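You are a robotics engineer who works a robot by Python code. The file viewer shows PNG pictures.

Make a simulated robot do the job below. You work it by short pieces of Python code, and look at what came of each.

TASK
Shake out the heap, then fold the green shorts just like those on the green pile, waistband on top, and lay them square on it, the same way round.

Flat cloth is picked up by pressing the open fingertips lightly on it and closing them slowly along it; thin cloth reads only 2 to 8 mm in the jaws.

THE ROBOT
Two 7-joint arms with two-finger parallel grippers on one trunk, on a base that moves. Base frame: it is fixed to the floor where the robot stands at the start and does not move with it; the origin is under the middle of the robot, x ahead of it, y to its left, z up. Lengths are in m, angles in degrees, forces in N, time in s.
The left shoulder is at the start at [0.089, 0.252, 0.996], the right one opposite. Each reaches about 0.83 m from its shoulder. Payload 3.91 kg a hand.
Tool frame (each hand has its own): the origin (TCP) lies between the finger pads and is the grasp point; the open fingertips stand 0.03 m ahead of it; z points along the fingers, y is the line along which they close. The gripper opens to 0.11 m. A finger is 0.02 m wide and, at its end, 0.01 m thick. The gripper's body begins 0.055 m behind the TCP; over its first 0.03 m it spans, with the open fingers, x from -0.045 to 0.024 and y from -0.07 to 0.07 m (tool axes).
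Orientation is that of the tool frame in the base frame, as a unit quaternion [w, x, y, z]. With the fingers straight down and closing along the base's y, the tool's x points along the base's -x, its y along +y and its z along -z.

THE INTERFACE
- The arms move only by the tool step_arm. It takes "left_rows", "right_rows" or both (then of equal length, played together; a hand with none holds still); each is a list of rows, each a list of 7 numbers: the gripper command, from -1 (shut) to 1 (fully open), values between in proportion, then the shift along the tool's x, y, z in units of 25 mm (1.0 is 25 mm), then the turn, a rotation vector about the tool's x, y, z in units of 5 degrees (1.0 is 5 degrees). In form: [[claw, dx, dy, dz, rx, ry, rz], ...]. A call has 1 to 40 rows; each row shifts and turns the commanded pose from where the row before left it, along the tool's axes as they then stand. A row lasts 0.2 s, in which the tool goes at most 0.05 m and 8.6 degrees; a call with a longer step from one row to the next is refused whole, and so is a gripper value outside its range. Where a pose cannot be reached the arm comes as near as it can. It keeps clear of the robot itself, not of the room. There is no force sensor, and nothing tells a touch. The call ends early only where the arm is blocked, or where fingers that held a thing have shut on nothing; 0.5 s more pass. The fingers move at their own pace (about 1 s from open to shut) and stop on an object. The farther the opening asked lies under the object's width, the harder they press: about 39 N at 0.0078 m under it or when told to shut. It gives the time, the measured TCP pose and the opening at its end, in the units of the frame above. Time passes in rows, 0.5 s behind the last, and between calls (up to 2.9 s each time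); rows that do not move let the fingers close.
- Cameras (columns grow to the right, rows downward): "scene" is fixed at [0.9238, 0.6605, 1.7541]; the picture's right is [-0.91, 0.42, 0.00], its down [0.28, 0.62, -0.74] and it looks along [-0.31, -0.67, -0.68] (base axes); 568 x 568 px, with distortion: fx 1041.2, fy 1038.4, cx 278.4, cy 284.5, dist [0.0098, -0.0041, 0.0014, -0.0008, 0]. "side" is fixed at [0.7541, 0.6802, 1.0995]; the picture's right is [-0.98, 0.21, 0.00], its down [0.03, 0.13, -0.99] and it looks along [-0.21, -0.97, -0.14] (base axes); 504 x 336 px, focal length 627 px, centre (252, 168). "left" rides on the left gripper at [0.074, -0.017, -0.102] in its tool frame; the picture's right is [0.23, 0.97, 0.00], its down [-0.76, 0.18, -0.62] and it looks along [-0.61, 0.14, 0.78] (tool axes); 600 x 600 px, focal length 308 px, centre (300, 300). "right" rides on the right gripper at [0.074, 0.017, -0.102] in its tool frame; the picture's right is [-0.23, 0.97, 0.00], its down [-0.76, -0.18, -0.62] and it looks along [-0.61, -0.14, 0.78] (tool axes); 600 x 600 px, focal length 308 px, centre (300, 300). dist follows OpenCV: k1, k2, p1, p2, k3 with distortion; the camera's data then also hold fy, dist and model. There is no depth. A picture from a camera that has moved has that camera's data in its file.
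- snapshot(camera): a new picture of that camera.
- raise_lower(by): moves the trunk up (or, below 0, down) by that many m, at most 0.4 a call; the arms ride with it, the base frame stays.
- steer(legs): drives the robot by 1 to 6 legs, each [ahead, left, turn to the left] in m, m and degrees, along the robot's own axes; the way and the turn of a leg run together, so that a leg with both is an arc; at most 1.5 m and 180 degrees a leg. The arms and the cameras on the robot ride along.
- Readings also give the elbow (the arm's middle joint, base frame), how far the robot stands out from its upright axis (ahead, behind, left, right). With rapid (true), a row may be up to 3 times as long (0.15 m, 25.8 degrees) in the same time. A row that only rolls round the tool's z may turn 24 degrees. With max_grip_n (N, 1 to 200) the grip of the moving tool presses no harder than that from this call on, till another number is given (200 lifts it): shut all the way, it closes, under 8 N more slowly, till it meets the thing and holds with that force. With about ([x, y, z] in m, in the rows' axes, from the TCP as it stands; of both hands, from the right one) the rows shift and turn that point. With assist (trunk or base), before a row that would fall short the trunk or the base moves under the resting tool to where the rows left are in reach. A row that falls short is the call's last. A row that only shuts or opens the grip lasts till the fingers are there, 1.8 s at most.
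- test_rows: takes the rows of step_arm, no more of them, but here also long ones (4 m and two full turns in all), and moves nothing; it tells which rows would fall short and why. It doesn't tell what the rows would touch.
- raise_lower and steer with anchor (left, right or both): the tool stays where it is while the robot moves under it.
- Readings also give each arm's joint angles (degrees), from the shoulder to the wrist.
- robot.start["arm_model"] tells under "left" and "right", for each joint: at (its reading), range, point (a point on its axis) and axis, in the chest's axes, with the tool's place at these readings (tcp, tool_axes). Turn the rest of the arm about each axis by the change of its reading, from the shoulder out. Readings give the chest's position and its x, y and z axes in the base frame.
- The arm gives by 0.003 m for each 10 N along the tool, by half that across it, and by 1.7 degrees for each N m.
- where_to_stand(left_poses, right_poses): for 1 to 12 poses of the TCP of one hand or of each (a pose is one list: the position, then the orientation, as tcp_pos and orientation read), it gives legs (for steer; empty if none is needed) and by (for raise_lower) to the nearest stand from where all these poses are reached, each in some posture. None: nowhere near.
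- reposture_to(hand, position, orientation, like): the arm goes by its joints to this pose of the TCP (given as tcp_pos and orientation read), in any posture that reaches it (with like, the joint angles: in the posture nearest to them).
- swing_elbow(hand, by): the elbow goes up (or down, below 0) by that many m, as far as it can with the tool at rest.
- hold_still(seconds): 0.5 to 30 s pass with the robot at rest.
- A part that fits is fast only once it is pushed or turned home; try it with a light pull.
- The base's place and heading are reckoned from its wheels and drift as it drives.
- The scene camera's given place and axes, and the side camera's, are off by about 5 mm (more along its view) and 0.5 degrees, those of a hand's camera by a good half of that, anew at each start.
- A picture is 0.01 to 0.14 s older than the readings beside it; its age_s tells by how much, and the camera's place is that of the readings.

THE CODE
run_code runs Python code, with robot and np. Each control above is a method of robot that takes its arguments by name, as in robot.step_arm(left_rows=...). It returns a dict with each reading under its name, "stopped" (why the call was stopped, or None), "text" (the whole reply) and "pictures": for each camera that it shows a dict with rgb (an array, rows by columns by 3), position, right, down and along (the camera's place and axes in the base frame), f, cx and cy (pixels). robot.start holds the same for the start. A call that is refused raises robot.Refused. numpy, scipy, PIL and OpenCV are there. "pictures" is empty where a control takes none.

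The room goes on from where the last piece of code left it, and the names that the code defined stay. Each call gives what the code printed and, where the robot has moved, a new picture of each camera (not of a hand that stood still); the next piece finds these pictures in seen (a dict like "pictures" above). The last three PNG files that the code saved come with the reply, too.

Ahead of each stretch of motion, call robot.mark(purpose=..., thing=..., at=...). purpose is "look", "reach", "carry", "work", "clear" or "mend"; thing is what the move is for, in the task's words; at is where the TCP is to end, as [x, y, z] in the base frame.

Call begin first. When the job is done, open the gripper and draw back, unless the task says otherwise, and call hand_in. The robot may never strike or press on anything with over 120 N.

Request:
begin()

```text
The code runs in /workdir/runs/start0.
clock: 0.0
left_tcp_pos: [0.4838, 0.1449, 1.1299]
left_orientation: [0.001, 0.003, 1.0, 0.003]
left_finger_gap: 0.11
left_joint angles: [165.4, 27.2, -90.0, 82.1, -56.4, 111.6, -119.0]
left_elbow: [0.328, 0.3779, 1.1921]
right_tcp_pos: [0.3859, -0.1898, 1.0838]
right_orientation: [0.0, -0.005, 1.0, 0.001]
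right_finger_gap: 0.11
right_joint angles: [161.9, 43.6, -81.1, 111.2, -51.6, 109.5, -103.9]
right_elbow: [0.298, -0.4599, 1.153]
trunk travel left (down, up): [-0.255, 0.26]
robot x, y, heading: [0.0018, -0.0008, 0.1]
stands out: [0.54, 0.32, 0.45, 0.53]
chest position: [0.0724, 0.0, 1.0077]
chest axes: [[0.8094, 0.0, -0.5873], [0.0, 1.0, 0.0], [0.5873, 0.0, 0.8094]]
at 0 s; pictures: scene, right, left, side
```

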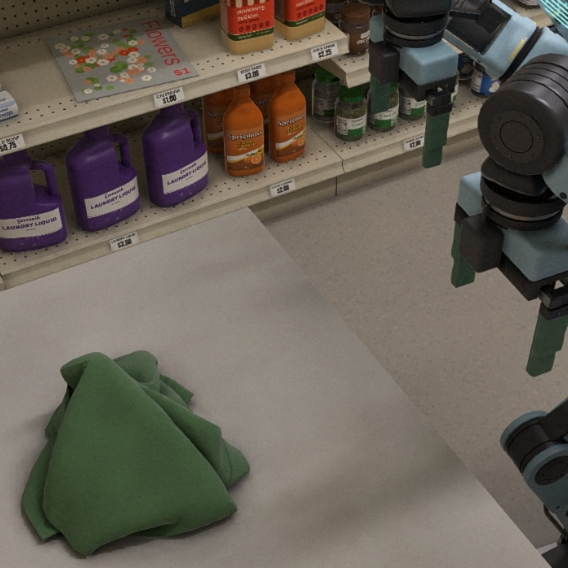

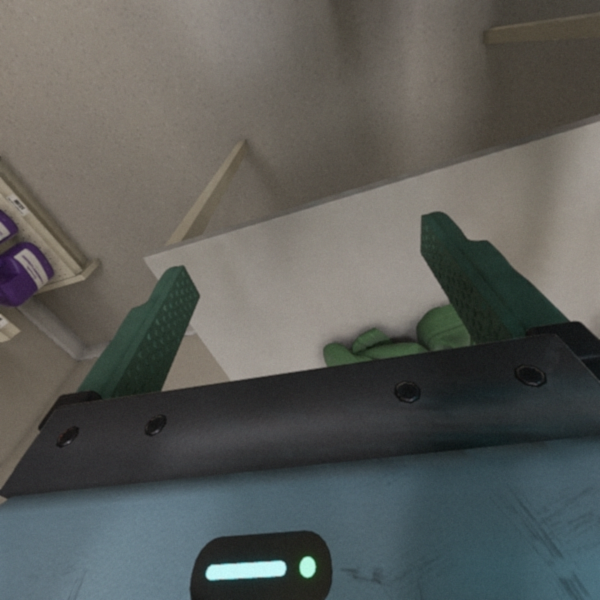

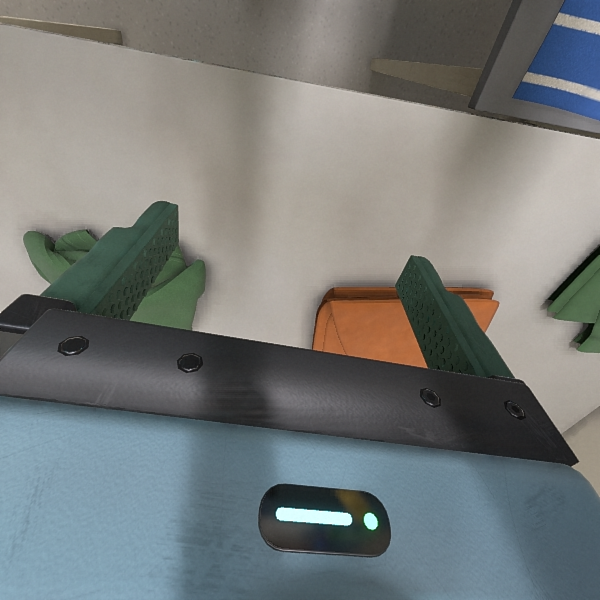

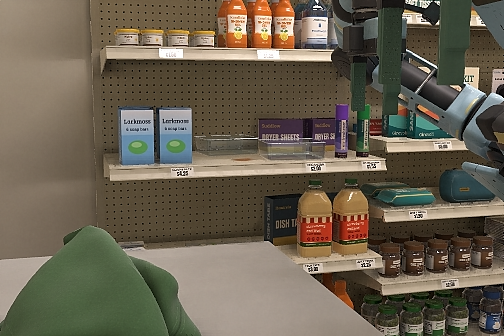

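```python
import numpy as np, cv2
from PIL import Image
s=robot.start
for k,v in s.items():
    if k not in('pictures','text'): print(k,v)
for k,p in s['pictures'].items():
    print(k,{a:b for a,b in p.items() if a!='rgb'},p['rgb'].shape)
def save(name,img,scale=1,crop=None):
    im=Image.fromarray(np.asarray(img).astype(np.uint8))
    if crop: im=im.crop(crop)
    if scale!=1: im=im.resize((int(im.width*scale),int(im.height*scale)),Image.LANCZOS)
    im.save(name)
save('a.png',s['pictures']['scene']['rgb'],2)
save('b.png',s['pictures']['left']['rgb'],2)
```

```text
stopped None
clock 0.0
left_tcp_pos [0.4838, 0.1449, 1.1299]
left_orientation [0.001, 0.003, 1.0, 0.003]
left_finger_gap 0.11
left_joint angles [165.4, 27.2, -90.0, 82.1, -56.4, 111.6, -119.0]
left_elbow [0.328, 0.3779, 1.1921]
right_tcp_pos [0.3859, -0.1898, 1.0838]
right_orientation [0.0, -0.005, 1.0, 0.001]
right_finger_gap 0.11
right_joint angles [161.9, 43.6, -81.1, 111.2, -51.6, 109.5, -103.9]
right_elbow [0.298, -0.4599, 1.153]
trunk travel left (down, up) [-0.255, 0.26]
robot x, y, heading [0.0018, -0.0008, 0.1]
stands out [0.54, 0.32, 0.45, 0.53]
chest position [0.0724, 0.0, 1.0077]
chest axes [[0.8094, 0.0, -0.5873], [0.0, 1.0, 0.0], [0.5873, 0.0, 0.8094]]
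arm_model {'left': {'at': [165.37, 27.24, -90.01, 82.09, -56.38, 111.64, -118.99], 'range': [[-66.0, 170.0], [-23.0, 147.0], [-147.0, 147.0], [2.0, 144.0], [-164.0, 164.0], [-115.0, 115.0], [-172.0, 172.0]], 'point': [[0.02, 0.182, 0.0], [0.02, 0.252, 0.0], [0.0424, 0.2977, 0.0859], [0.0982, 0.3776, 0.2996], [0.1188, 0.3145, 0.3781], [0.1492, 0.1437, 0.4944], [0.1816, 0.144, 0.4499]], 'axis': [[0.0, -1.0, 0.0], [-0.9676, 0.0, 0.2527], [-0.2246, -0.4577, -0.8603], [0.9675, 0.0002, -0.2527], [-0.1456, 0.8177, -0.5569], [0.7077, 0.4794, 0.5189], [-0.5889, -0.0054, 0.8082]], 'slides': [False, False, False, False, False, False, False], 'tcp': [0.2611, 0.1447, 0.3408], 'tool_axes': [[-0.8082, 0.006, -0.5889], [0.0017, 1.0, 0.0079], [0.5889, 0.0054, -0.8082]]}, 'right': {'at': [161.87, 43.61, -81.05, 111.16, -51.55, 109.55, -103.94], 'range': [[-66.0, 170.0], [-23.0, 147.0], [-147.0, 147.0], [2.0, 144.0], [-164.0, 164.0], [-115.0, 115.0], [-172.0, 172.0]], 'point': [[0.02, -0.182, 0.0], [0.02, -0.252, 0.0], [0.0425, -0.3209, 0.0687], [0.0969, -0.4601, 0.2499], [0.1018, -0.3816, 0.316], [0.0973, -0.1903, 0.3998], [0.1297, -0.1902, 0.3553]], 'axis': [[0.0, -1.0, 0.0], [0.9504, 0.0, -0.3112], [0.2253, -0.6898, 0.6881], [-0.9722, -0.1126, 0.2054], [-0.0214, 0.9159, 0.4007], [-0.7872, 0.2316, -0.5715], [0.588, 0.0024, -0.8089]], 'slides': [False, False, False, False, False, False, False], 'tcp': [0.209, -0.1898, 0.2461], 'tool_axes': [[-0.8088, -0.0096, -0.5879], [-0.0091, 1.0, -0.0037], [0.588, 0.0024, -0.8089]]}}
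scene {'position': array([0.9238, 0.6605, 1.7541]), 'right': array([-0.9078,  0.4193,  0.    ]), 'down': array([ 0.2841,  0.6151, -0.7354]), 'along': array([-0.3084, -0.6677, -0.6776]), 'f': 1041.2, 'cx': 278.4, 'cy': 284.5, 'fy': 1038.4, 'dist': array([ 0.0098, -0.0041,  0.0014, -0.0008,  0.    ]), 'model': 'radial', 'age_s': 0.035} (568, 568, 3)
right {'position': array([ 0.312 , -0.1735,  1.1853]), 'right': array([0.2188, 0.9758, 0.0021]), 'down': array([ 0.7635, -0.1725,  0.6224]), 'along': array([ 0.6077, -0.1346, -0.7827]), 'f': 308.5, 'cx': 300.0, 'cy': 300.0, 'age_s': 0.035} (600, 600, 3)
left {'position': array([0.4098, 0.1268, 1.2315]), 'right': array([-0.2205,  0.9754,  0.0052]), 'down': array([0.7623, 0.169 , 0.6248]), 'along': array([ 0.6086,  0.1417, -0.7808]), 'f': 308.5, 'cx': 300.0, 'cy': 300.0, 'age_s': 0.031} (600, 600, 3)
side {'position': array([0.7541, 0.6802, 1.0995]), 'right': array([-0.9779,  0.2091,  0.    ]), 'down': array([ 0.0285,  0.1334, -0.9907]), 'along': array([-0.2071, -0.9688, -0.1364]), 'f': 627.0, 'cx': 252.0, 'cy': 168.0, 'age_s': 0.021} (336, 504, 3)
at 0 s; pictures: a.png, b.png
```

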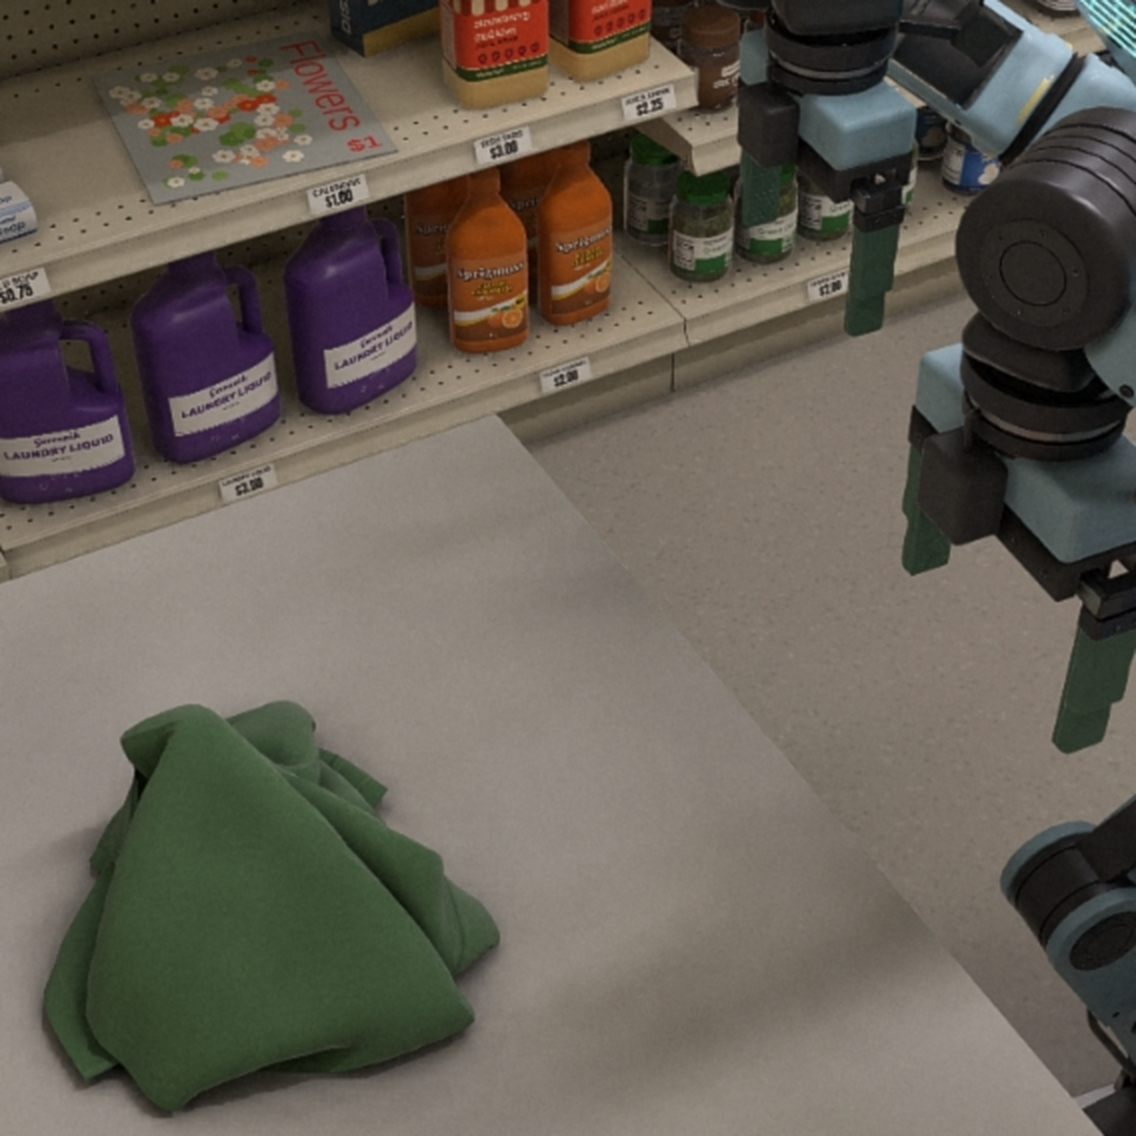

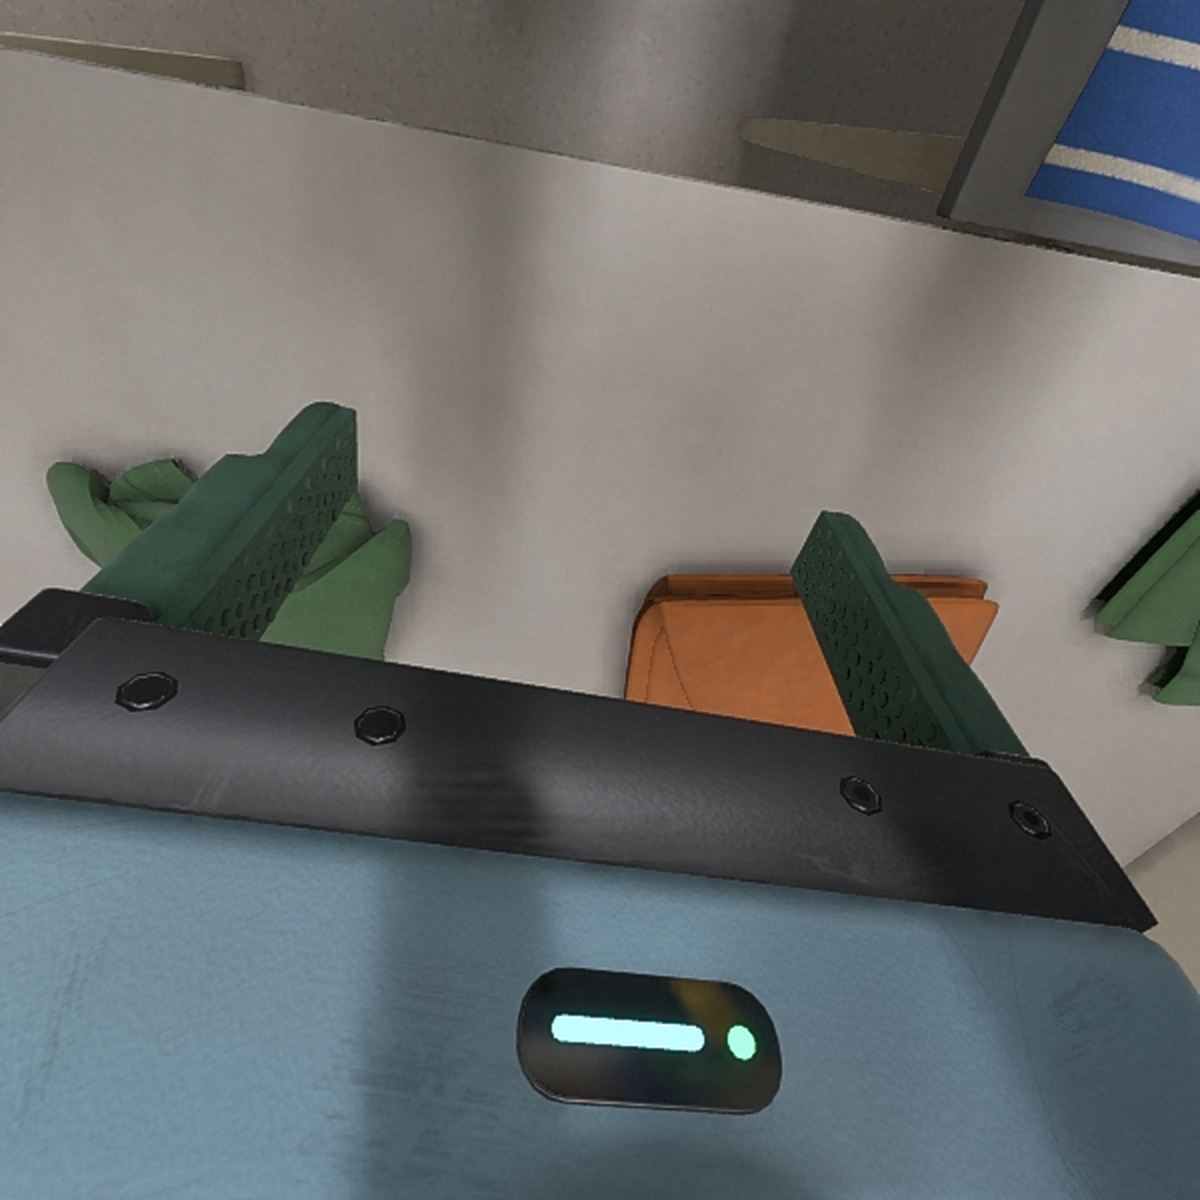

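```python
from scipy.spatial.transform import Rotation as Rot, Slerp
def ray(p,u,v):
    fx=p['f'];fy=p.get('fy',fx)
    x=(u-p['cx'])/fx;y=(v-p['cy'])/fy
    if 'dist' in p:
        K=np.array([[fx,0,p['cx']],[0,fy,p['cy']],[0,0,1]])
        x,y=cv2.undistortPoints(np.array([[[u,v]]],float),K,np.array(p['dist'],float))[0,0]
    d=np.array(p['along'])+x*np.array(p['right'])+y*np.array(p['down'])
    return np.array(p['position']),d/np.linalg.norm(d)
def onz(p,u,v,z):
    o,d=ray(p,u,v);return o+d*(z-o[2])/d[2]
def tri(*obs):
    A=np.zeros((3,3));b=np.zeros(3);rs=[]
    for p,u,v in obs:
        o,d=ray(p,u,v);M=np.eye(3)-np.outer(d,d);A+=M;b+=M@o;rs.append((M,o))
    X=np.linalg.solve(A,b)
    return X,[round(float(np.linalg.norm(M@(X-o))),4) for M,o in rs]
def proj(p,X):
    X=np.asarray(X,float);D=X-np.array(p['position'])
    z=D@np.array(p['along']);x=D@np.array(p['right'])/z;y=D@np.array(p['down'])/z
    if 'dist' in p:
        k1,k2,p1,p2,k3=p['dist'];r2=x*x+y*y;f=1+k1*r2+k2*r2*r2
        x,y=x*f+2*p1*x*y+p2*(r2+2*x*x),y*f+p1*(r2+2*y*y)+2*p2*x*y
    u=p['f']*x+p['cx'];v=p.get('fy',p['f'])*y+p['cy']
    return np.where(z>0,u,-1e4),np.where(z>0,v,-1e4)
def ortho(p,z,xr=(0.3,1.2),yr=(-0.7,0.9),res=0.0015,grid=0.1):
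    # up = +x, left = +y
    xs=np.arange(xr[1],xr[0],-res);ys=np.arange(yr[1],yr[0],-res)
    Xg,Yg=np.meshgrid(xs,ys,indexing='ij')
    u,v=proj(p,np.stack([Xg,Yg,np.full_like(Xg,z)],-1))
    im=cv2.remap(np.ascontiguousarray(p['rgb']),u.astype(np.float32),v.astype(np.float32),cv2.INTER_CUBIC)
    if grid:
        ov=im.copy()
        for x in np.arange(np.ceil(xr[0]/grid)*grid,xr[1],grid):
            r=int(round((xr[1]-x)/res));cv2.line(ov,(0,r),(im.shape[1],r),(255,255,0),1)
        for y in np.arange(np.ceil(yr[0]/grid)*grid,yr[1],grid):
            c=int(round((yr[1]-y)/res));cv2.line(ov,(c,0),(c,im.shape[0]),(255,255,0),1)
        im=cv2.addWeighted(im,0.75,ov,0.25,0)
        for x in np.arange(np.ceil(xr[0]/grid)*grid,xr[1],grid):
            r=int(round((xr[1]-x)/res));cv2.putText(im,'%.2f'%x,(2,r-2),0,0.4,(255,255,0),1)
        for y in np.arange(np.ceil(yr[0]/grid)*grid,yr[1],grid):
            c=int(round((yr[1]-y)/res));cv2.putText(im,'%.2f'%y,(c+2,12),0,0.4,(255,255,0),1)
    return im
P0=s['pictures']
print(tri((P0['scene'],248.5,208),(P0['right'],144.5,259)))
print(tri((P0['scene'],248.5,208),(P0['right'],144.5,259),(P0['side'],268,241)))
print(tri((P0['scene'],249,469),(P0['left'],179,243)))
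save('a.png',P0['side']['rgb'],2.4)
save('b.png',P0['right']['rgb'],2)
```

```text
(array([ 0.47358496, -0.41940453,  0.82846554]), [0.0023, 0.0023])
(array([ 0.47832764, -0.43194276,  0.81092506]), [0.0121, 0.0044, 0.01])
(array([0.65782787, 0.00576626, 0.82829051]), [0.0012, 0.0012])
at 0 s; pictures: a.png, b.png
```

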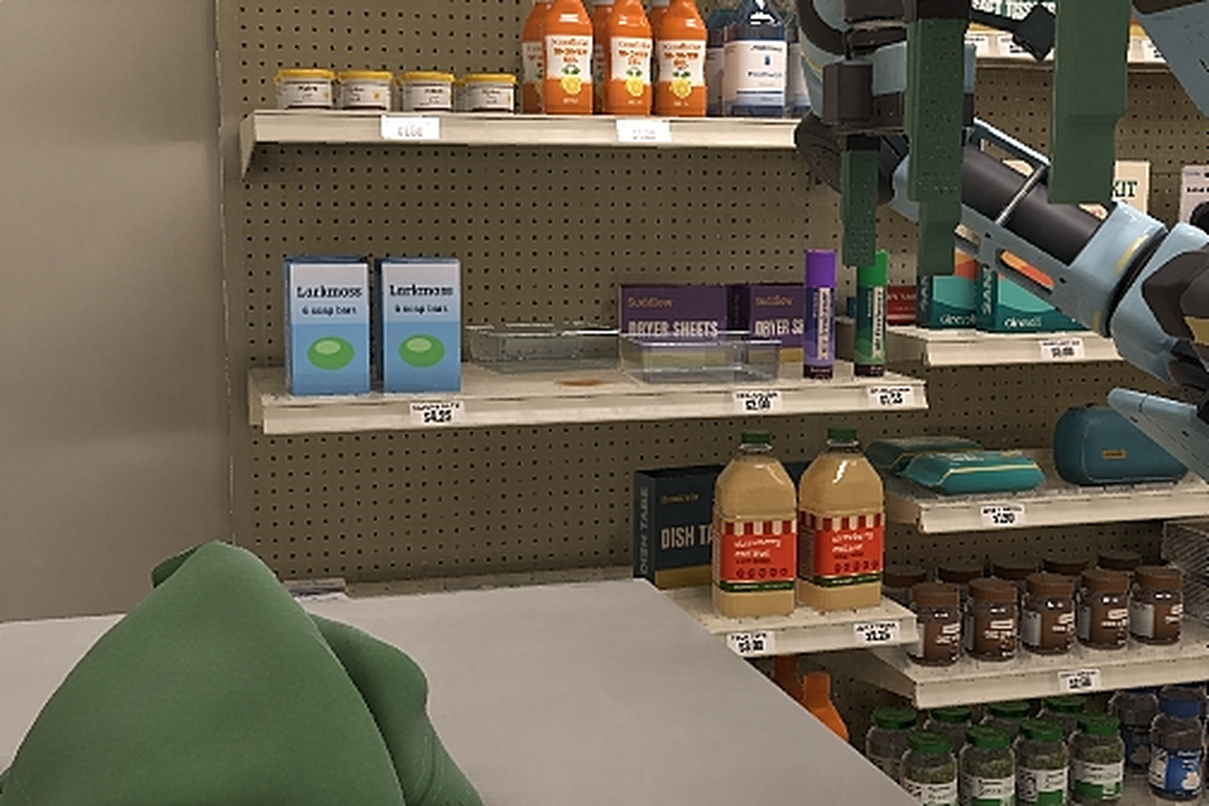

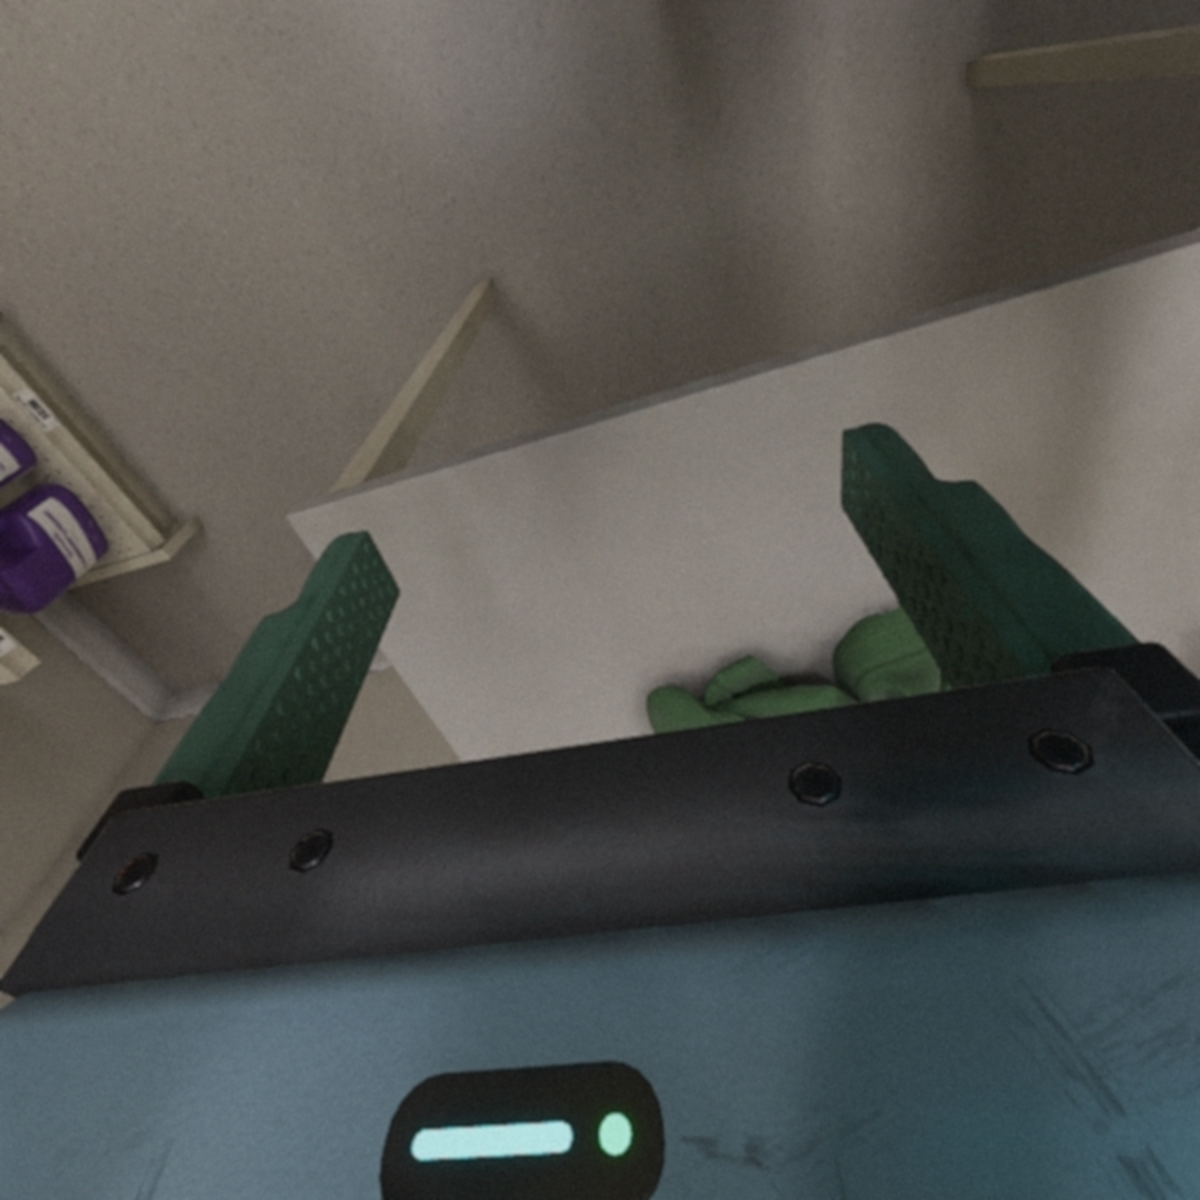

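```python
ZT=0.82
save('a.png',ortho(P0['scene'],ZT,(0.3,1.2),(-0.6,0.5),0.001))
save('b.png',ortho(P0['left'],ZT,(0.2,1.4),(-0.6,1.2),0.0015))
save('c.png',ortho(P0['right'],ZT,(0.2,1.4),(-0.6,1.2),0.0015))
```

```text
at 0 s; pictures: a.png, b.png, c.png
```

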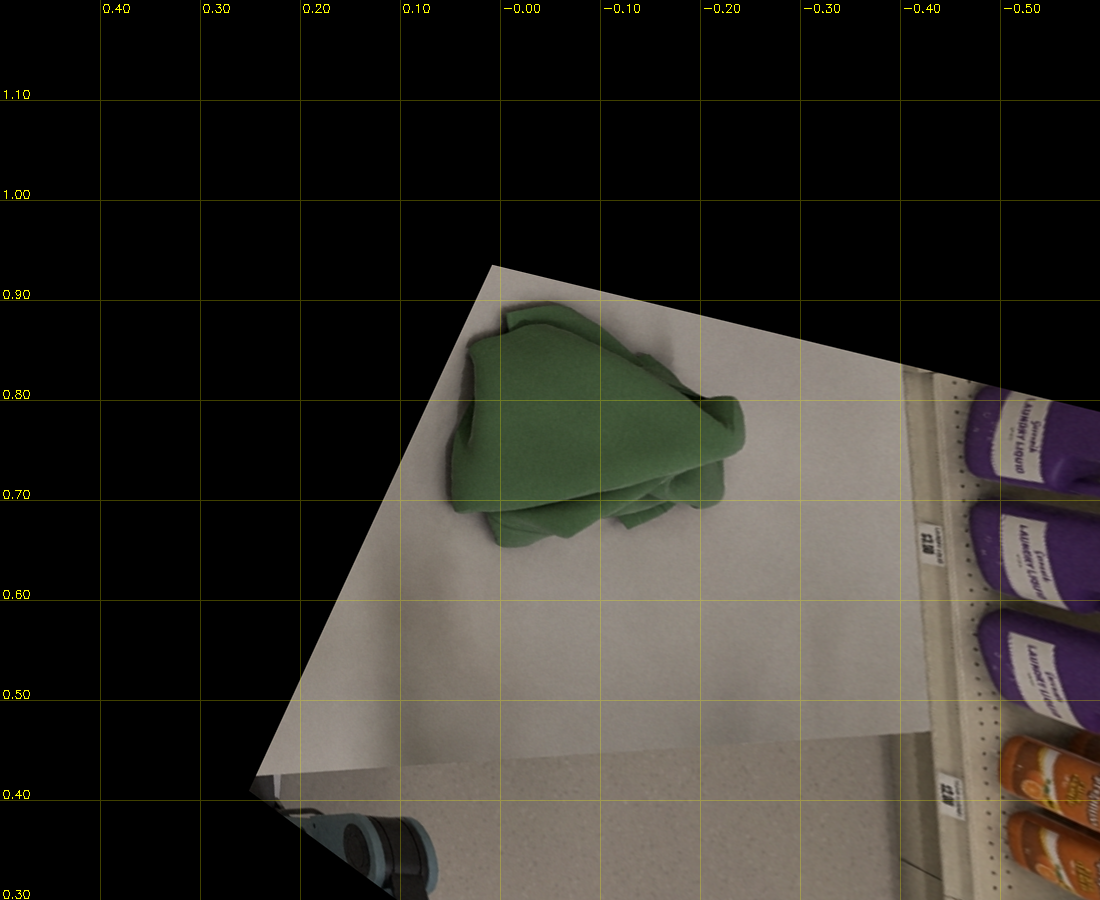

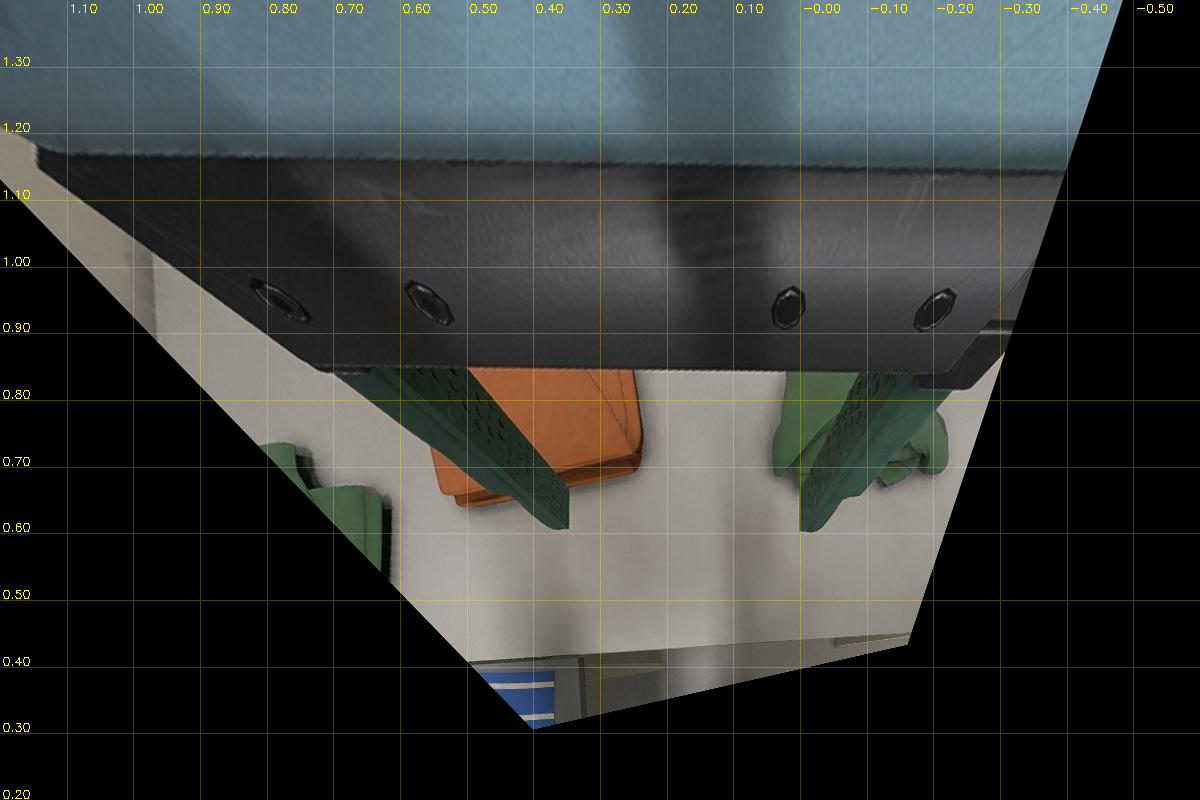

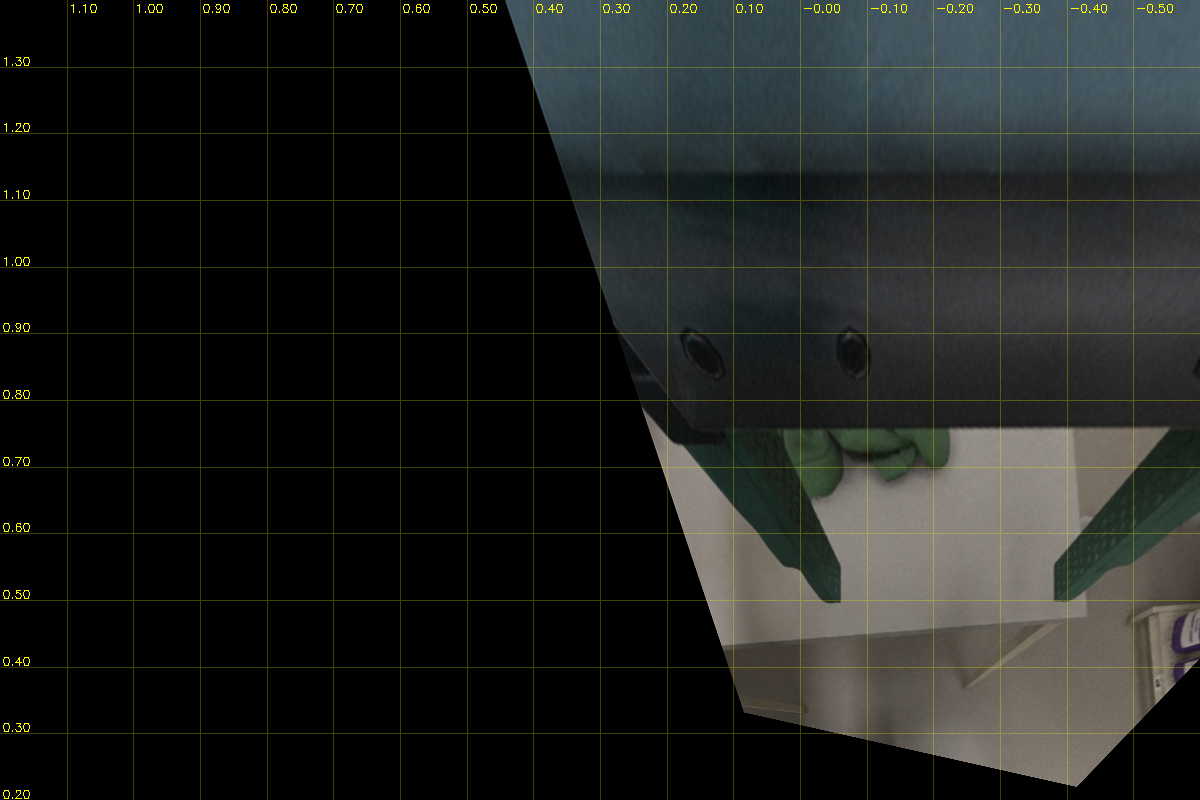

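```python
np.set_printoptions(precision=4,suppress=True,linewidth=150)
ST={k:v for k,v in robot.start.items() if k not in('pictures','text')}
def upd(r):
    for k,v in r.items():
        if k not in('pictures','text'): ST[k]=v
    return r
def q2R(q): return Rot.from_quat([q[1],q[2],q[3],q[0]])
def R2q(R):
    q=R.as_quat();return [float(q[3]),float(q[0]),float(q[1]),float(q[2])]
RD=Rot.from_matrix(np.array([[-1,0,0],[0,1,0],[0,0,-1.]]))
def ori(yaw=0,tilt=0,roll=0,head=None):
    # fingers down; spin 'yaw' about vertical; then lean fingertips by 'tilt' toward heading 'head' (default yaw)
    R=Rot.from_euler('z',yaw,degrees=True)*RD
    h=np.radians(yaw if head is None else head)
    ax=np.array([np.sin(h),-np.cos(h),0])
    R=Rot.from_rotvec(ax*np.radians(tilt))*R
    return R*Rot.from_euler('x',roll,degrees=True)
def pose(h): return np.array(ST[h+'_tcp_pos'],float),q2R(ST[h+'_orientation'])
GR={'left':1.0,'right':1.0}
def g_of(gap): return gap/0.055-1
def torows(p0,R0,seq):
    rows=[];p=p0;R=R0
    for (pp,RR,g) in seq:
        d=R.inv().apply(np.asarray(pp)-p)/0.025
        rv=np.degrees((R.inv()*RR).as_rotvec())/5
        rows.append([float(np.clip(g,-1,1))]+[float(a) for a in d]+[float(a) for a in rv]);p=np.asarray(pp);R=RR
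    return rows
def nsteps(p0,R0,p1,R1,v=0.04,w=8):
    return max(1,int(np.ceil(max(np.linalg.norm(np.asarray(p1)-p0)/v,np.degrees((R0.inv()*R1).magnitude())/w)-1e-9)))
def seg(p0,R0,g0,p1,R1,g1,n):
    out=[];rv=(R0.inv()*R1).as_rotvec()
    for i in range(1,n+1):
        t=i/n;out.append((p0+(np.asarray(p1,float)-p0)*t,R0*Rot.from_rotvec(rv*t),g0+(g1-g0)*t))
    return out
def plan(L=None,R=None,v=0.04,w=8):
    # L,R: lists of waypoints (pos,Rot or None,grip or None[,n]); equal length when both given
    W={h:x for h,x in(('left',L),('right',R)) if x is not None}
    cur={h:(*pose(h),GR[h]) for h in W};seqs={h:[] for h in W}
    for i in range(len(next(iter(W.values())))):
        n=1;tg={};fixed=None
        for h in W:
            wp=W[h][i];p0,R0,g0=cur[h]
            p1=p0 if wp[0] is None else np.asarray(wp[0],float);R1=R0 if wp[1] is None else wp[1];g1=g0 if wp[2] is None else wp[2]
            tg[h]=(p1,R1,g1);n=max(n,nsteps(p0,R0,p1,R1,v,w))
            if len(wp)>3: fixed=max(fixed or 0,wp[3])
        if fixed: n=max(n,fixed)
        for h in W:
            seqs[h]+=seg(*cur[h],*tg[h],n);cur[h]=tg[h]
    return {h+'_rows':torows(*pose(h),seqs[h]) for h in W}
def show(r=None):
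    if r is not None and r.get('stopped'): print('STOPPED',r['stopped'])
    for h in('left','right'):
        R=q2R(ST[h+'_orientation']).as_matrix()
        print(h,ST[h+'_tcp_pos'],'z',R[:,2].round(2),'y',R[:,1].round(2),'gap',ST[h+'_finger_gap'],'q',ST[h+'_joint angles'],'elbow',ST[h+'_elbow'])
    print('base',ST['robot x, y, heading'],'chest',ST['chest position'],'travel',ST['trunk travel left (down, up)'],'t',ST['clock'])
def run(rows,**kw):
    n=len(next(iter(rows.values())))
    for i in range(0,n,40):
        part={k:v[i:i+40] for k,v in rows.items()}
        r=upd(robot.step_arm(**part,**kw))
        for k,v in part.items(): GR[k[:-5]]=v[-1][0]
        if r.get('stopped'): break
    show(r);return r
def test(rows,**kw):
    r=robot.test_rows(**rows,**kw);print(len(next(iter(rows.values()))),r['text']);return r
test(plan(L=[((0.45,0.58,1.15),ori(35,10),None)]))
test(plan(R=[((0.62,-0.10,1.10),ori(0,10),None)]))
for pp in [(0.85,-0.05,0.85),(0.6,0.75,0.9)]:
    print(robot.where_to_stand(left_poses=[list(pp)+R2q(ori())])['text'])
```

```text
11 left hand would fall short: row 4, 5, 6, 7, 8, 9, 10, 11 (row 4: joint 1, 6 at its end (1 is at the shoulder); short by 0.031 m and 2.0 degrees; another posture of the arm reaches the last pose; with assist the robot looks for a place from which the rows are in reach)
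7 every row is in reach
legs: [[0.3, -0.075, 0.0]]
by: 0.0
legs: [[0.225, 0.075, 0.0]]
by: 0.0
at 0 s; pictures: scene, side
```

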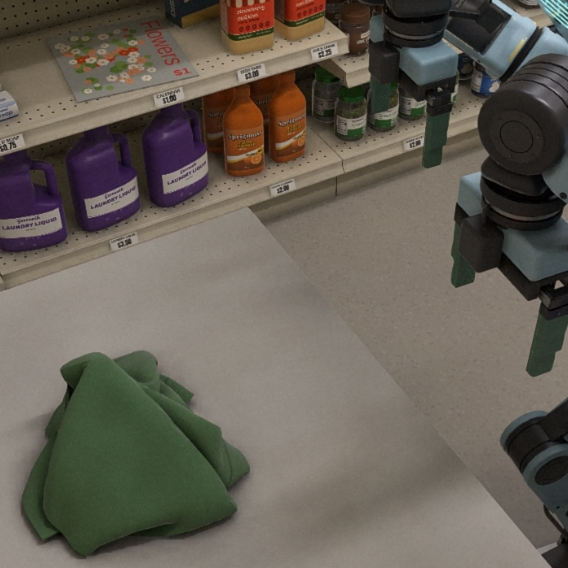

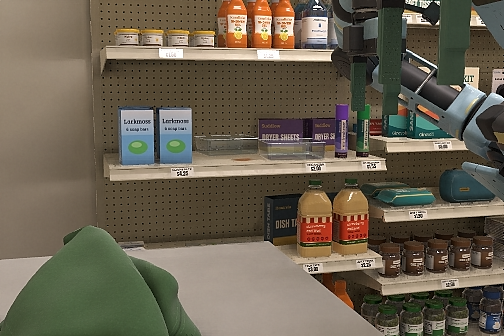

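```python
AM=robot.start['arm_model']
def fk_chest(h,q):
    m=AM[h];R=np.eye(3);t=np.zeros(3);pts=[]
    for i in range(7):
        a=np.array(m['axis'][i]);a=a/np.linalg.norm(a);p=np.array(m['point'][i])
        pts.append(R@p+t)
        Ri=Rot.from_rotvec(a*np.radians(q[i]-m['at'][i])).as_matrix()
        t=R@(p-Ri@p)+t;R=R@Ri
    return R@np.array(m['tcp'])+t,R@np.array(m['tool_axes']).T,pts
def chest(): return np.array(ST['chest position'],float),np.array(ST['chest axes'],float).T
def fk(h,q,ch=None):
    c,C=ch or chest();p,R,pts=fk_chest(h,q);return c+C@p,C@R,[c+C@x for x in pts]
for h in('left','right'):
    p,R,pts=fk(h,ST[h+'_joint angles']);print(p,R,np.array(pts))
from scipy.optimize import least_squares
def ik(h,p,R,q0=None,ch=None,wreg=0.0003,margin=2):
    q0=np.array(ST[h+'_joint angles'] if q0 is None else q0,float);rg=np.array(AM[h]['range']);lo=rg[:,0]+margin;hi=rg[:,1]-margin
    Rm=R.as_matrix()
    def f(q):
        pp,RR,_=fk(h,q,ch);return np.r_[(pp-p),0.2*Rot.from_matrix(Rm.T@RR).as_rotvec(),wreg*np.radians(q-q0)]
    r=least_squares(f,np.clip(q0,lo+1e-3,hi-1e-3),bounds=(lo,hi),x_scale=50,max_nfev=60)
    e=f(r.x);return r.x.round(1),round(float(np.linalg.norm(e[:3])),4),round(float(np.degrees(np.linalg.norm(e[3:6])/0.2)),1)
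print('feet',onz(P0['right'],246,141,0),onz(P0['right'],484,37,0),onz(P0['left'],122,37,0),onz(P0['left'],372,65,0))
for z in(0,0.2,0.4,0.6): print(z,onz(P0['left'],470,107,z),onz(P0['left'],512,0,z),onz(P0['left'],600,132,z))
for a in [((0.5,0.55,1.10),ori(35,20)),((0.5,0.55,1.10),ori(0,20,head=40)),((0.48,0.6,1.10),ori(0,20,head=60)),((0.48,0.55,1.12),ori(45,25)),((0.48,0.6,1.08),ori(0,10,head=60))]:
    print(a[0],ik('left',np.array(a[0]),a[1]));test(plan(L=[(a[0],a[1],None)]))
```

```text
[0.4838 0.1443 1.1304] [[-1.      0.0068  0.0032]
 [ 0.0068  1.      0.0054]
 [-0.0032  0.0054 -1.    ]] [[0.0886 0.182  0.996 ]
 [0.0886 0.252  0.996 ]
 [0.1572 0.2976 1.0524]
 [0.3278 0.3774 1.1927]
 [0.3905 0.3142 1.2442]
 [0.4832 0.1433 1.3204]
 [0.4834 0.1436 1.2654]]
[ 0.3862 -0.1897  1.084 ] [[-0.9999 -0.0088  0.0019]
 [-0.0089  1.      0.002 ]
 [-0.0018  0.0019 -1.0001]] [[ 0.0886 -0.182   0.996 ]
 [ 0.0886 -0.252   0.996 ]
 [ 0.1471 -0.3209  1.0384]
 [ 0.2976 -0.4601  1.1532]
 [ 0.3403 -0.3815  1.2037]
 [ 0.3858 -0.1901  1.274 ]
 [ 0.386  -0.19    1.2189]]
feet [ 0.5009 -0.406   0.    ] [0.3909 0.3635 0.    ] [ 0.4902 -0.4019  0.    ] [0.3867 0.3628 0.    ]
0 [0.4205 0.731  0.    ] [0.157  0.7027 0.    ] [0.3867 1.2283 0.    ]
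0.2 [0.4188 0.6329 0.2   ] [0.1981 0.6092 0.2   ] [0.3904 1.0494 0.2   ]
0.4 [0.4171 0.5348 0.4   ] [0.2391 0.5157 0.4   ] [0.3942 0.8705 0.4   ]
0.6 [0.4153 0.4366 0.6   ] [0.2802 0.4221 0.6   ] [0.3979 0.6916 0.6   ]
(0.5, 0.55, 1.1) (array([ 167.4,   68.5,  -94.4,   81.1,  -95.6,  112.1, -137.5]), 0.0, 0.0)
11 every row is in reach
(0.5, 0.55, 1.1) (array([ 168. ,   68.2,  -95.6,   82.6,  -96.3,  112.6, -170. ]), 0.0041, 1.7)
11 left hand would fall short: row 7 (row 7: joint 1, 6 at its end (1 is at the shoulder); short by 0.025 m and 1.0 degrees; another posture of the arm reaches the last pose; with assist the robot looks for a place from which the rows are in reach)
(0.48, 0.6, 1.1) (array([ 168. ,   71.9,  -96.5,   83.9, -103.1,  113. , -170. ]), 0.0209, 8.8)
12 left hand would fall short: row 4, 5, 6, 7, 8, 9, 10 (row 4: joint 1, 6 at its end (1 is at the shoulder); short by 0.01 m and 1.0 degrees; another posture of the arm reaches the last pose; with assist the robot looks for a place from which the rows are in reach)
(0.48, 0.55, 1.12) (array([ 168. ,   71. ,  -91.3,   87.8, -101.1,  113. , -127.1]), 0.0078, 2.8)
11 left hand would fall short: row 6, 7 (row 6: joint 1, 6 at its end (1 is at the shoulder); short by 0.037 m and 5.0 degrees; another posture of the arm reaches the last pose; with assist the robot looks for a place from which the rows are in reach)
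(0.48, 0.6, 1.08) (array([ 168. ,   71.6,  -99.5,   78.9,  -94.9,  113. , -170. ]), 0.0228, 9.5)
12 left hand would fall short: row 5, 6, 7, 8, 9, 10, 11 (row 5: joint 1, 6 at its end (1 is at the shoulder); short by 0.018 m and 0.0 degrees; another posture of the arm reaches the last pose; with assist the robot looks for a place from which the rows are in reach)
at 0 s; pictures: scene, side
```

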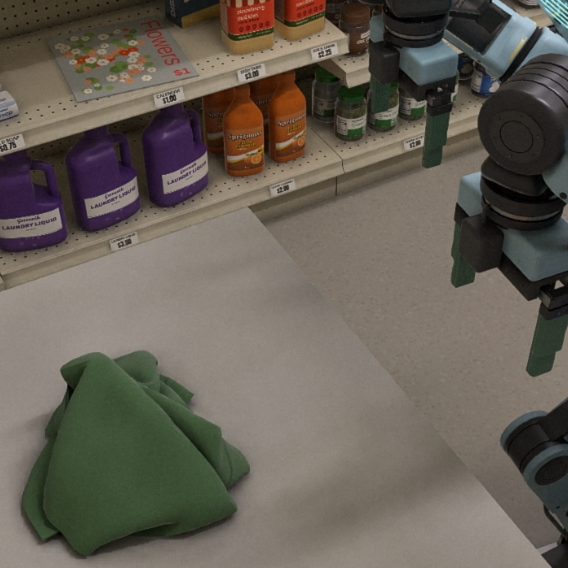

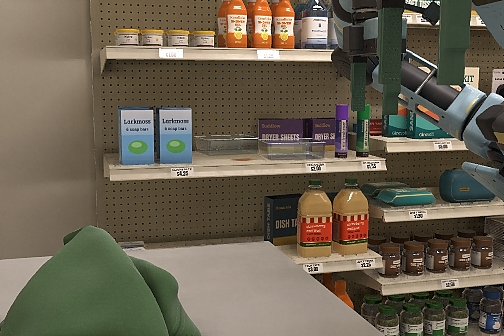

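```python
CAM={'left':(np.array([0.074,-0.017,-0.102]),[0.23,0.97,0],[-0.76,0.18,-0.62],[-0.61,0.14,0.78]),'right':(np.array([0.074,0.017,-0.102]),[-0.23,0.97,0],[-0.76,-0.18,-0.62],[-0.61,-0.14,0.78])}
def vcam(h,p,R):
    c=CAM[h];return dict(position=np.array(p)+R.apply(c[0]),right=R.apply(c[1]),down=R.apply(c[2]),along=R.apply(c[3]),f=308.5,cx=300,cy=300)
def see(h,p,R,pts):
    c=vcam(h,p,R);u,v=proj(c,np.array(pts));print('cam',c['position'],np.c_[u,v].round().astype(int).tolist())
pile=[(0.45,0.62,0.86),(0.75,0.62,0.86),(0.75,0.92,0.86),(0.45,0.92,0.86)]
heap=[(0.65,0.05,0.83),(0.9,0.05,0.83),(0.9,-0.24,0.83),(0.65,-0.24,0.83)]
L1=((0.50,0.42,1.14),ori(115,22,head=35),None);L2=((0.50,0.68,1.17),ori(215,35,head=45),None)
R1=((0.52,-0.16,1.12),ori(-100,20,head=0),None);R2=((0.66,-0.11,1.15),ori(-180,35,head=0),None)
see('left',*L2[:2],pile);see('right',*R2[:2],heap)
q=None
for w in(L1,L2): q,e,a=ik('left',np.array(w[0]),w[1],q);print(q,e,a)
q=None
for w in(R1,R2): q,e,a=ik('right',np.array(w[0]),w[1],q);print(q,e,a)
test(plan(L=[L1,L2],R=[R1,R2]));
```

```text
cam [0.4998 0.6853 1.297 ] [[295, 338], [452, 196], [309, 27], [147, 179]]
cam [ 0.6621 -0.127   1.276 ] [[227, 308], [193, 141], [392, 87], [424, 271]]
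[168.   59.7 -90.4  92.3 -88.1 113.  -36.6] 0.0083 3.1
[ 167.7   65.1  -85.1   59.2 -118.9  105.2   15.5] 0.0 0.0
[167.9  33.3 -93.4  93.1 -71.1  97.6 -19.5] 0.0 0.0
[ 165.1   15.9 -100.1   64.2  -82.5   83.7   47.4] 0.0 0.0
28 left hand would fall short: row 15 (row 15: joint 1, 6 at its end (1 is at the shoulder); short by 0.008 m and 3.0 degrees; another posture of the arm reaches the last pose; with assist the robot looks for a place from which the rows are in reach)
at 0 s; pictures: scene, side
```

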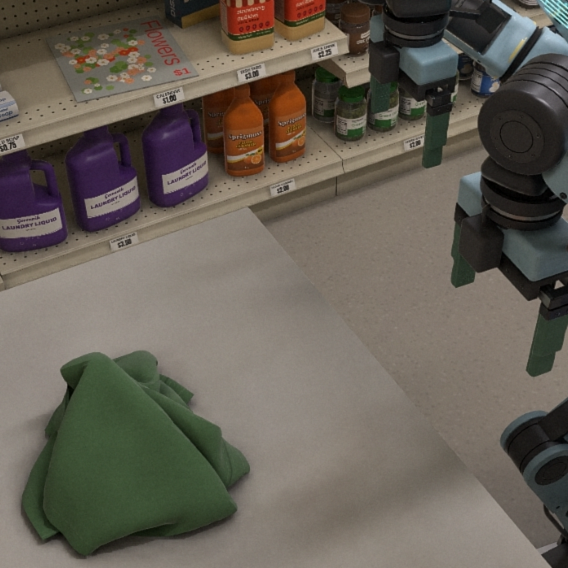

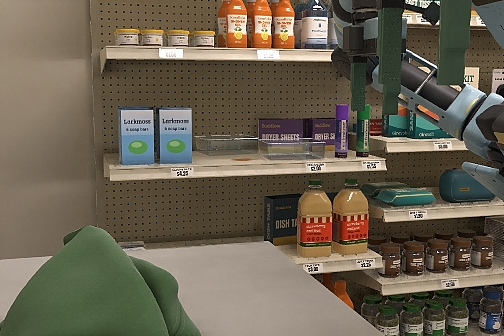

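```python
L1=((0.50,0.42,1.135),ori(115,28,head=35),None);L2=((0.49,0.67,1.17),ori(215,33,head=45),None)
R2=((0.66,-0.11,1.14),ori(-180,30,head=0),None)
t=robot.test_rows(**plan(L=[L1,L2],R=[R1,R2]));print(t['text'])
if 'every row' in t['text']:
    robot.mark(purpose='look',thing='green pile',at=list(L2[0]))
    r=run(plan(L=[L1],R=[R1]));P1=r['pictures'];print(P1.keys())
    r=run(plan(L=[L2],R=[R2]));P2=r['pictures']
    save('a.png',P1['left']['rgb'],1.5);save('b.png',P1['right']['rgb'],1.5)
```

```text
every row is in reach
left [0.5002, 0.4208, 1.1347] z [ 0.39  0.27 -0.88] y [-0.81 -0.36 -0.46] gap 0.11 q [166.1, 60.3, -87.2, 96.4, -93.1, 115.0, -35.2] elbow [0.2329, 0.5261, 1.1199]
right [0.5206, -0.1603, 1.1203] z [ 0.34 -0.   -0.94] y [ 0.93 -0.18  0.34] gap 0.11 q [162.4, 33.2, -85.8, 92.8, -75.2, 102.5, -18.1] elbow [0.324, -0.4091, 1.173]
base [0.0018, -0.0008, 0.1] chest [0.0723, 0.0001, 1.0081] travel [-0.255, 0.26] t 3.5
dict_keys([])
left [0.4903, 0.6682, 1.1705] z [ 0.38  0.39 -0.84] y [ 0.6 -0.8 -0.1] gap 0.11 q [162.2, 65.1, -74.7, 61.5, -123.0, 111.2, 15.5] elbow [0.218, 0.5419, 1.1011]
right [0.6597, -0.1098, 1.14] z [ 0.5   0.   -0.86] y [ 0. -1. -0.] gap 0.11 q [158.5, 14.6, -89.1, 59.9, -88.5, 92.4, 45.2] elbow [0.3662, -0.307, 1.173]
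base [0.0018, -0.0008, 0.1] chest [0.0724, -0.0002, 1.0077] travel [-0.255, 0.26] t 6.7
Traceback (most recent call last):
  File "code7", line 9, in <module>
    save('a.png',P1['left']['rgb'],1.5);save('b.png',P1['right']['rgb'],1.5)
                 ~~^^^^^^^^
KeyError: 'left'
at 7 s; pictures: scene, right, left, side
```

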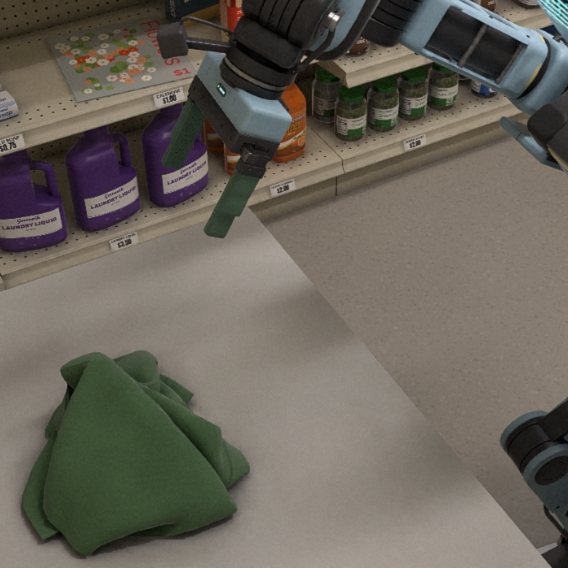

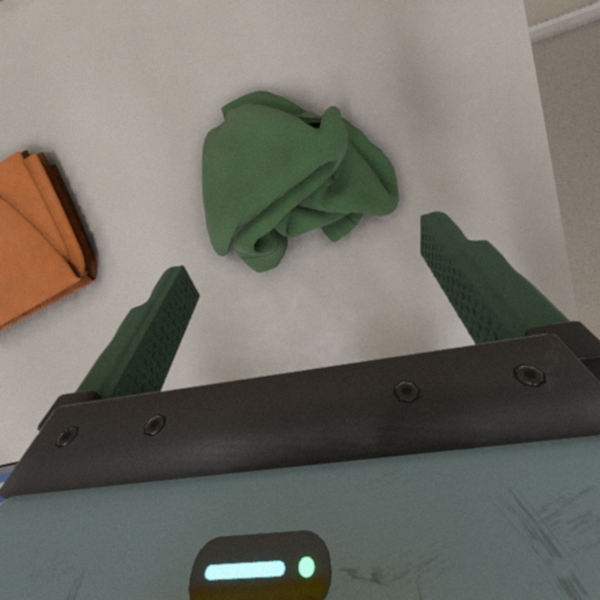

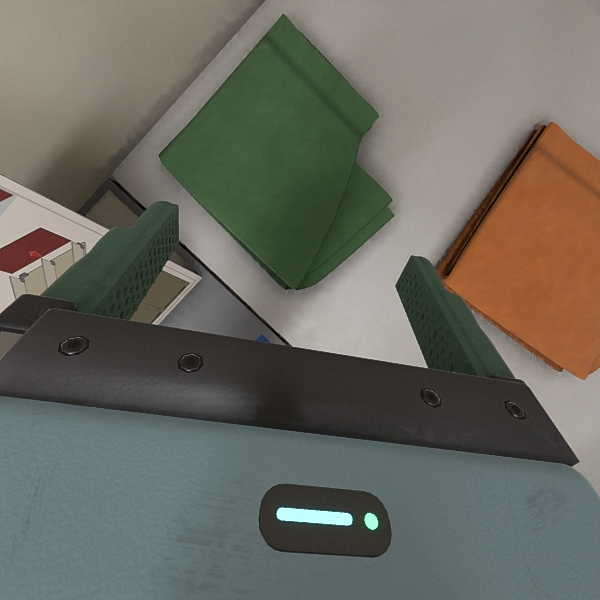

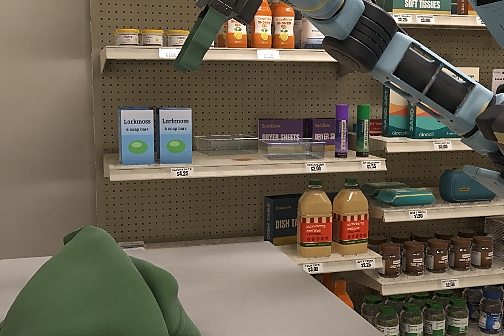

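```python
def snap(c,n=1):
    ps=[robot.snapshot(camera=c)['pictures'][c] for i in range(n)]
    p=dict(ps[-1]);p['rgb']=np.mean([x['rgb'].astype(float) for x in ps],0).round().astype(np.uint8);return p
P2={c:snap(c,4) for c in('left','right')}
def enh(img,lo=10,hi=140,g=0.9):
    return (np.clip((img.astype(float)-lo)/(hi-lo),0,1)**g*255).astype(np.uint8)
save('a.png',enh(P2['left']['rgb']),4,(140,0,420,310))
save('b.png',enh(P2['right']['rgb']),4.5,(180,70,420,290))
save('c.png',ortho(P2['left'],0.85,(0.1,1.1),(0.1,1.2),0.001))
```

```text
at 7 s; pictures: a.png, b.png, c.png
```

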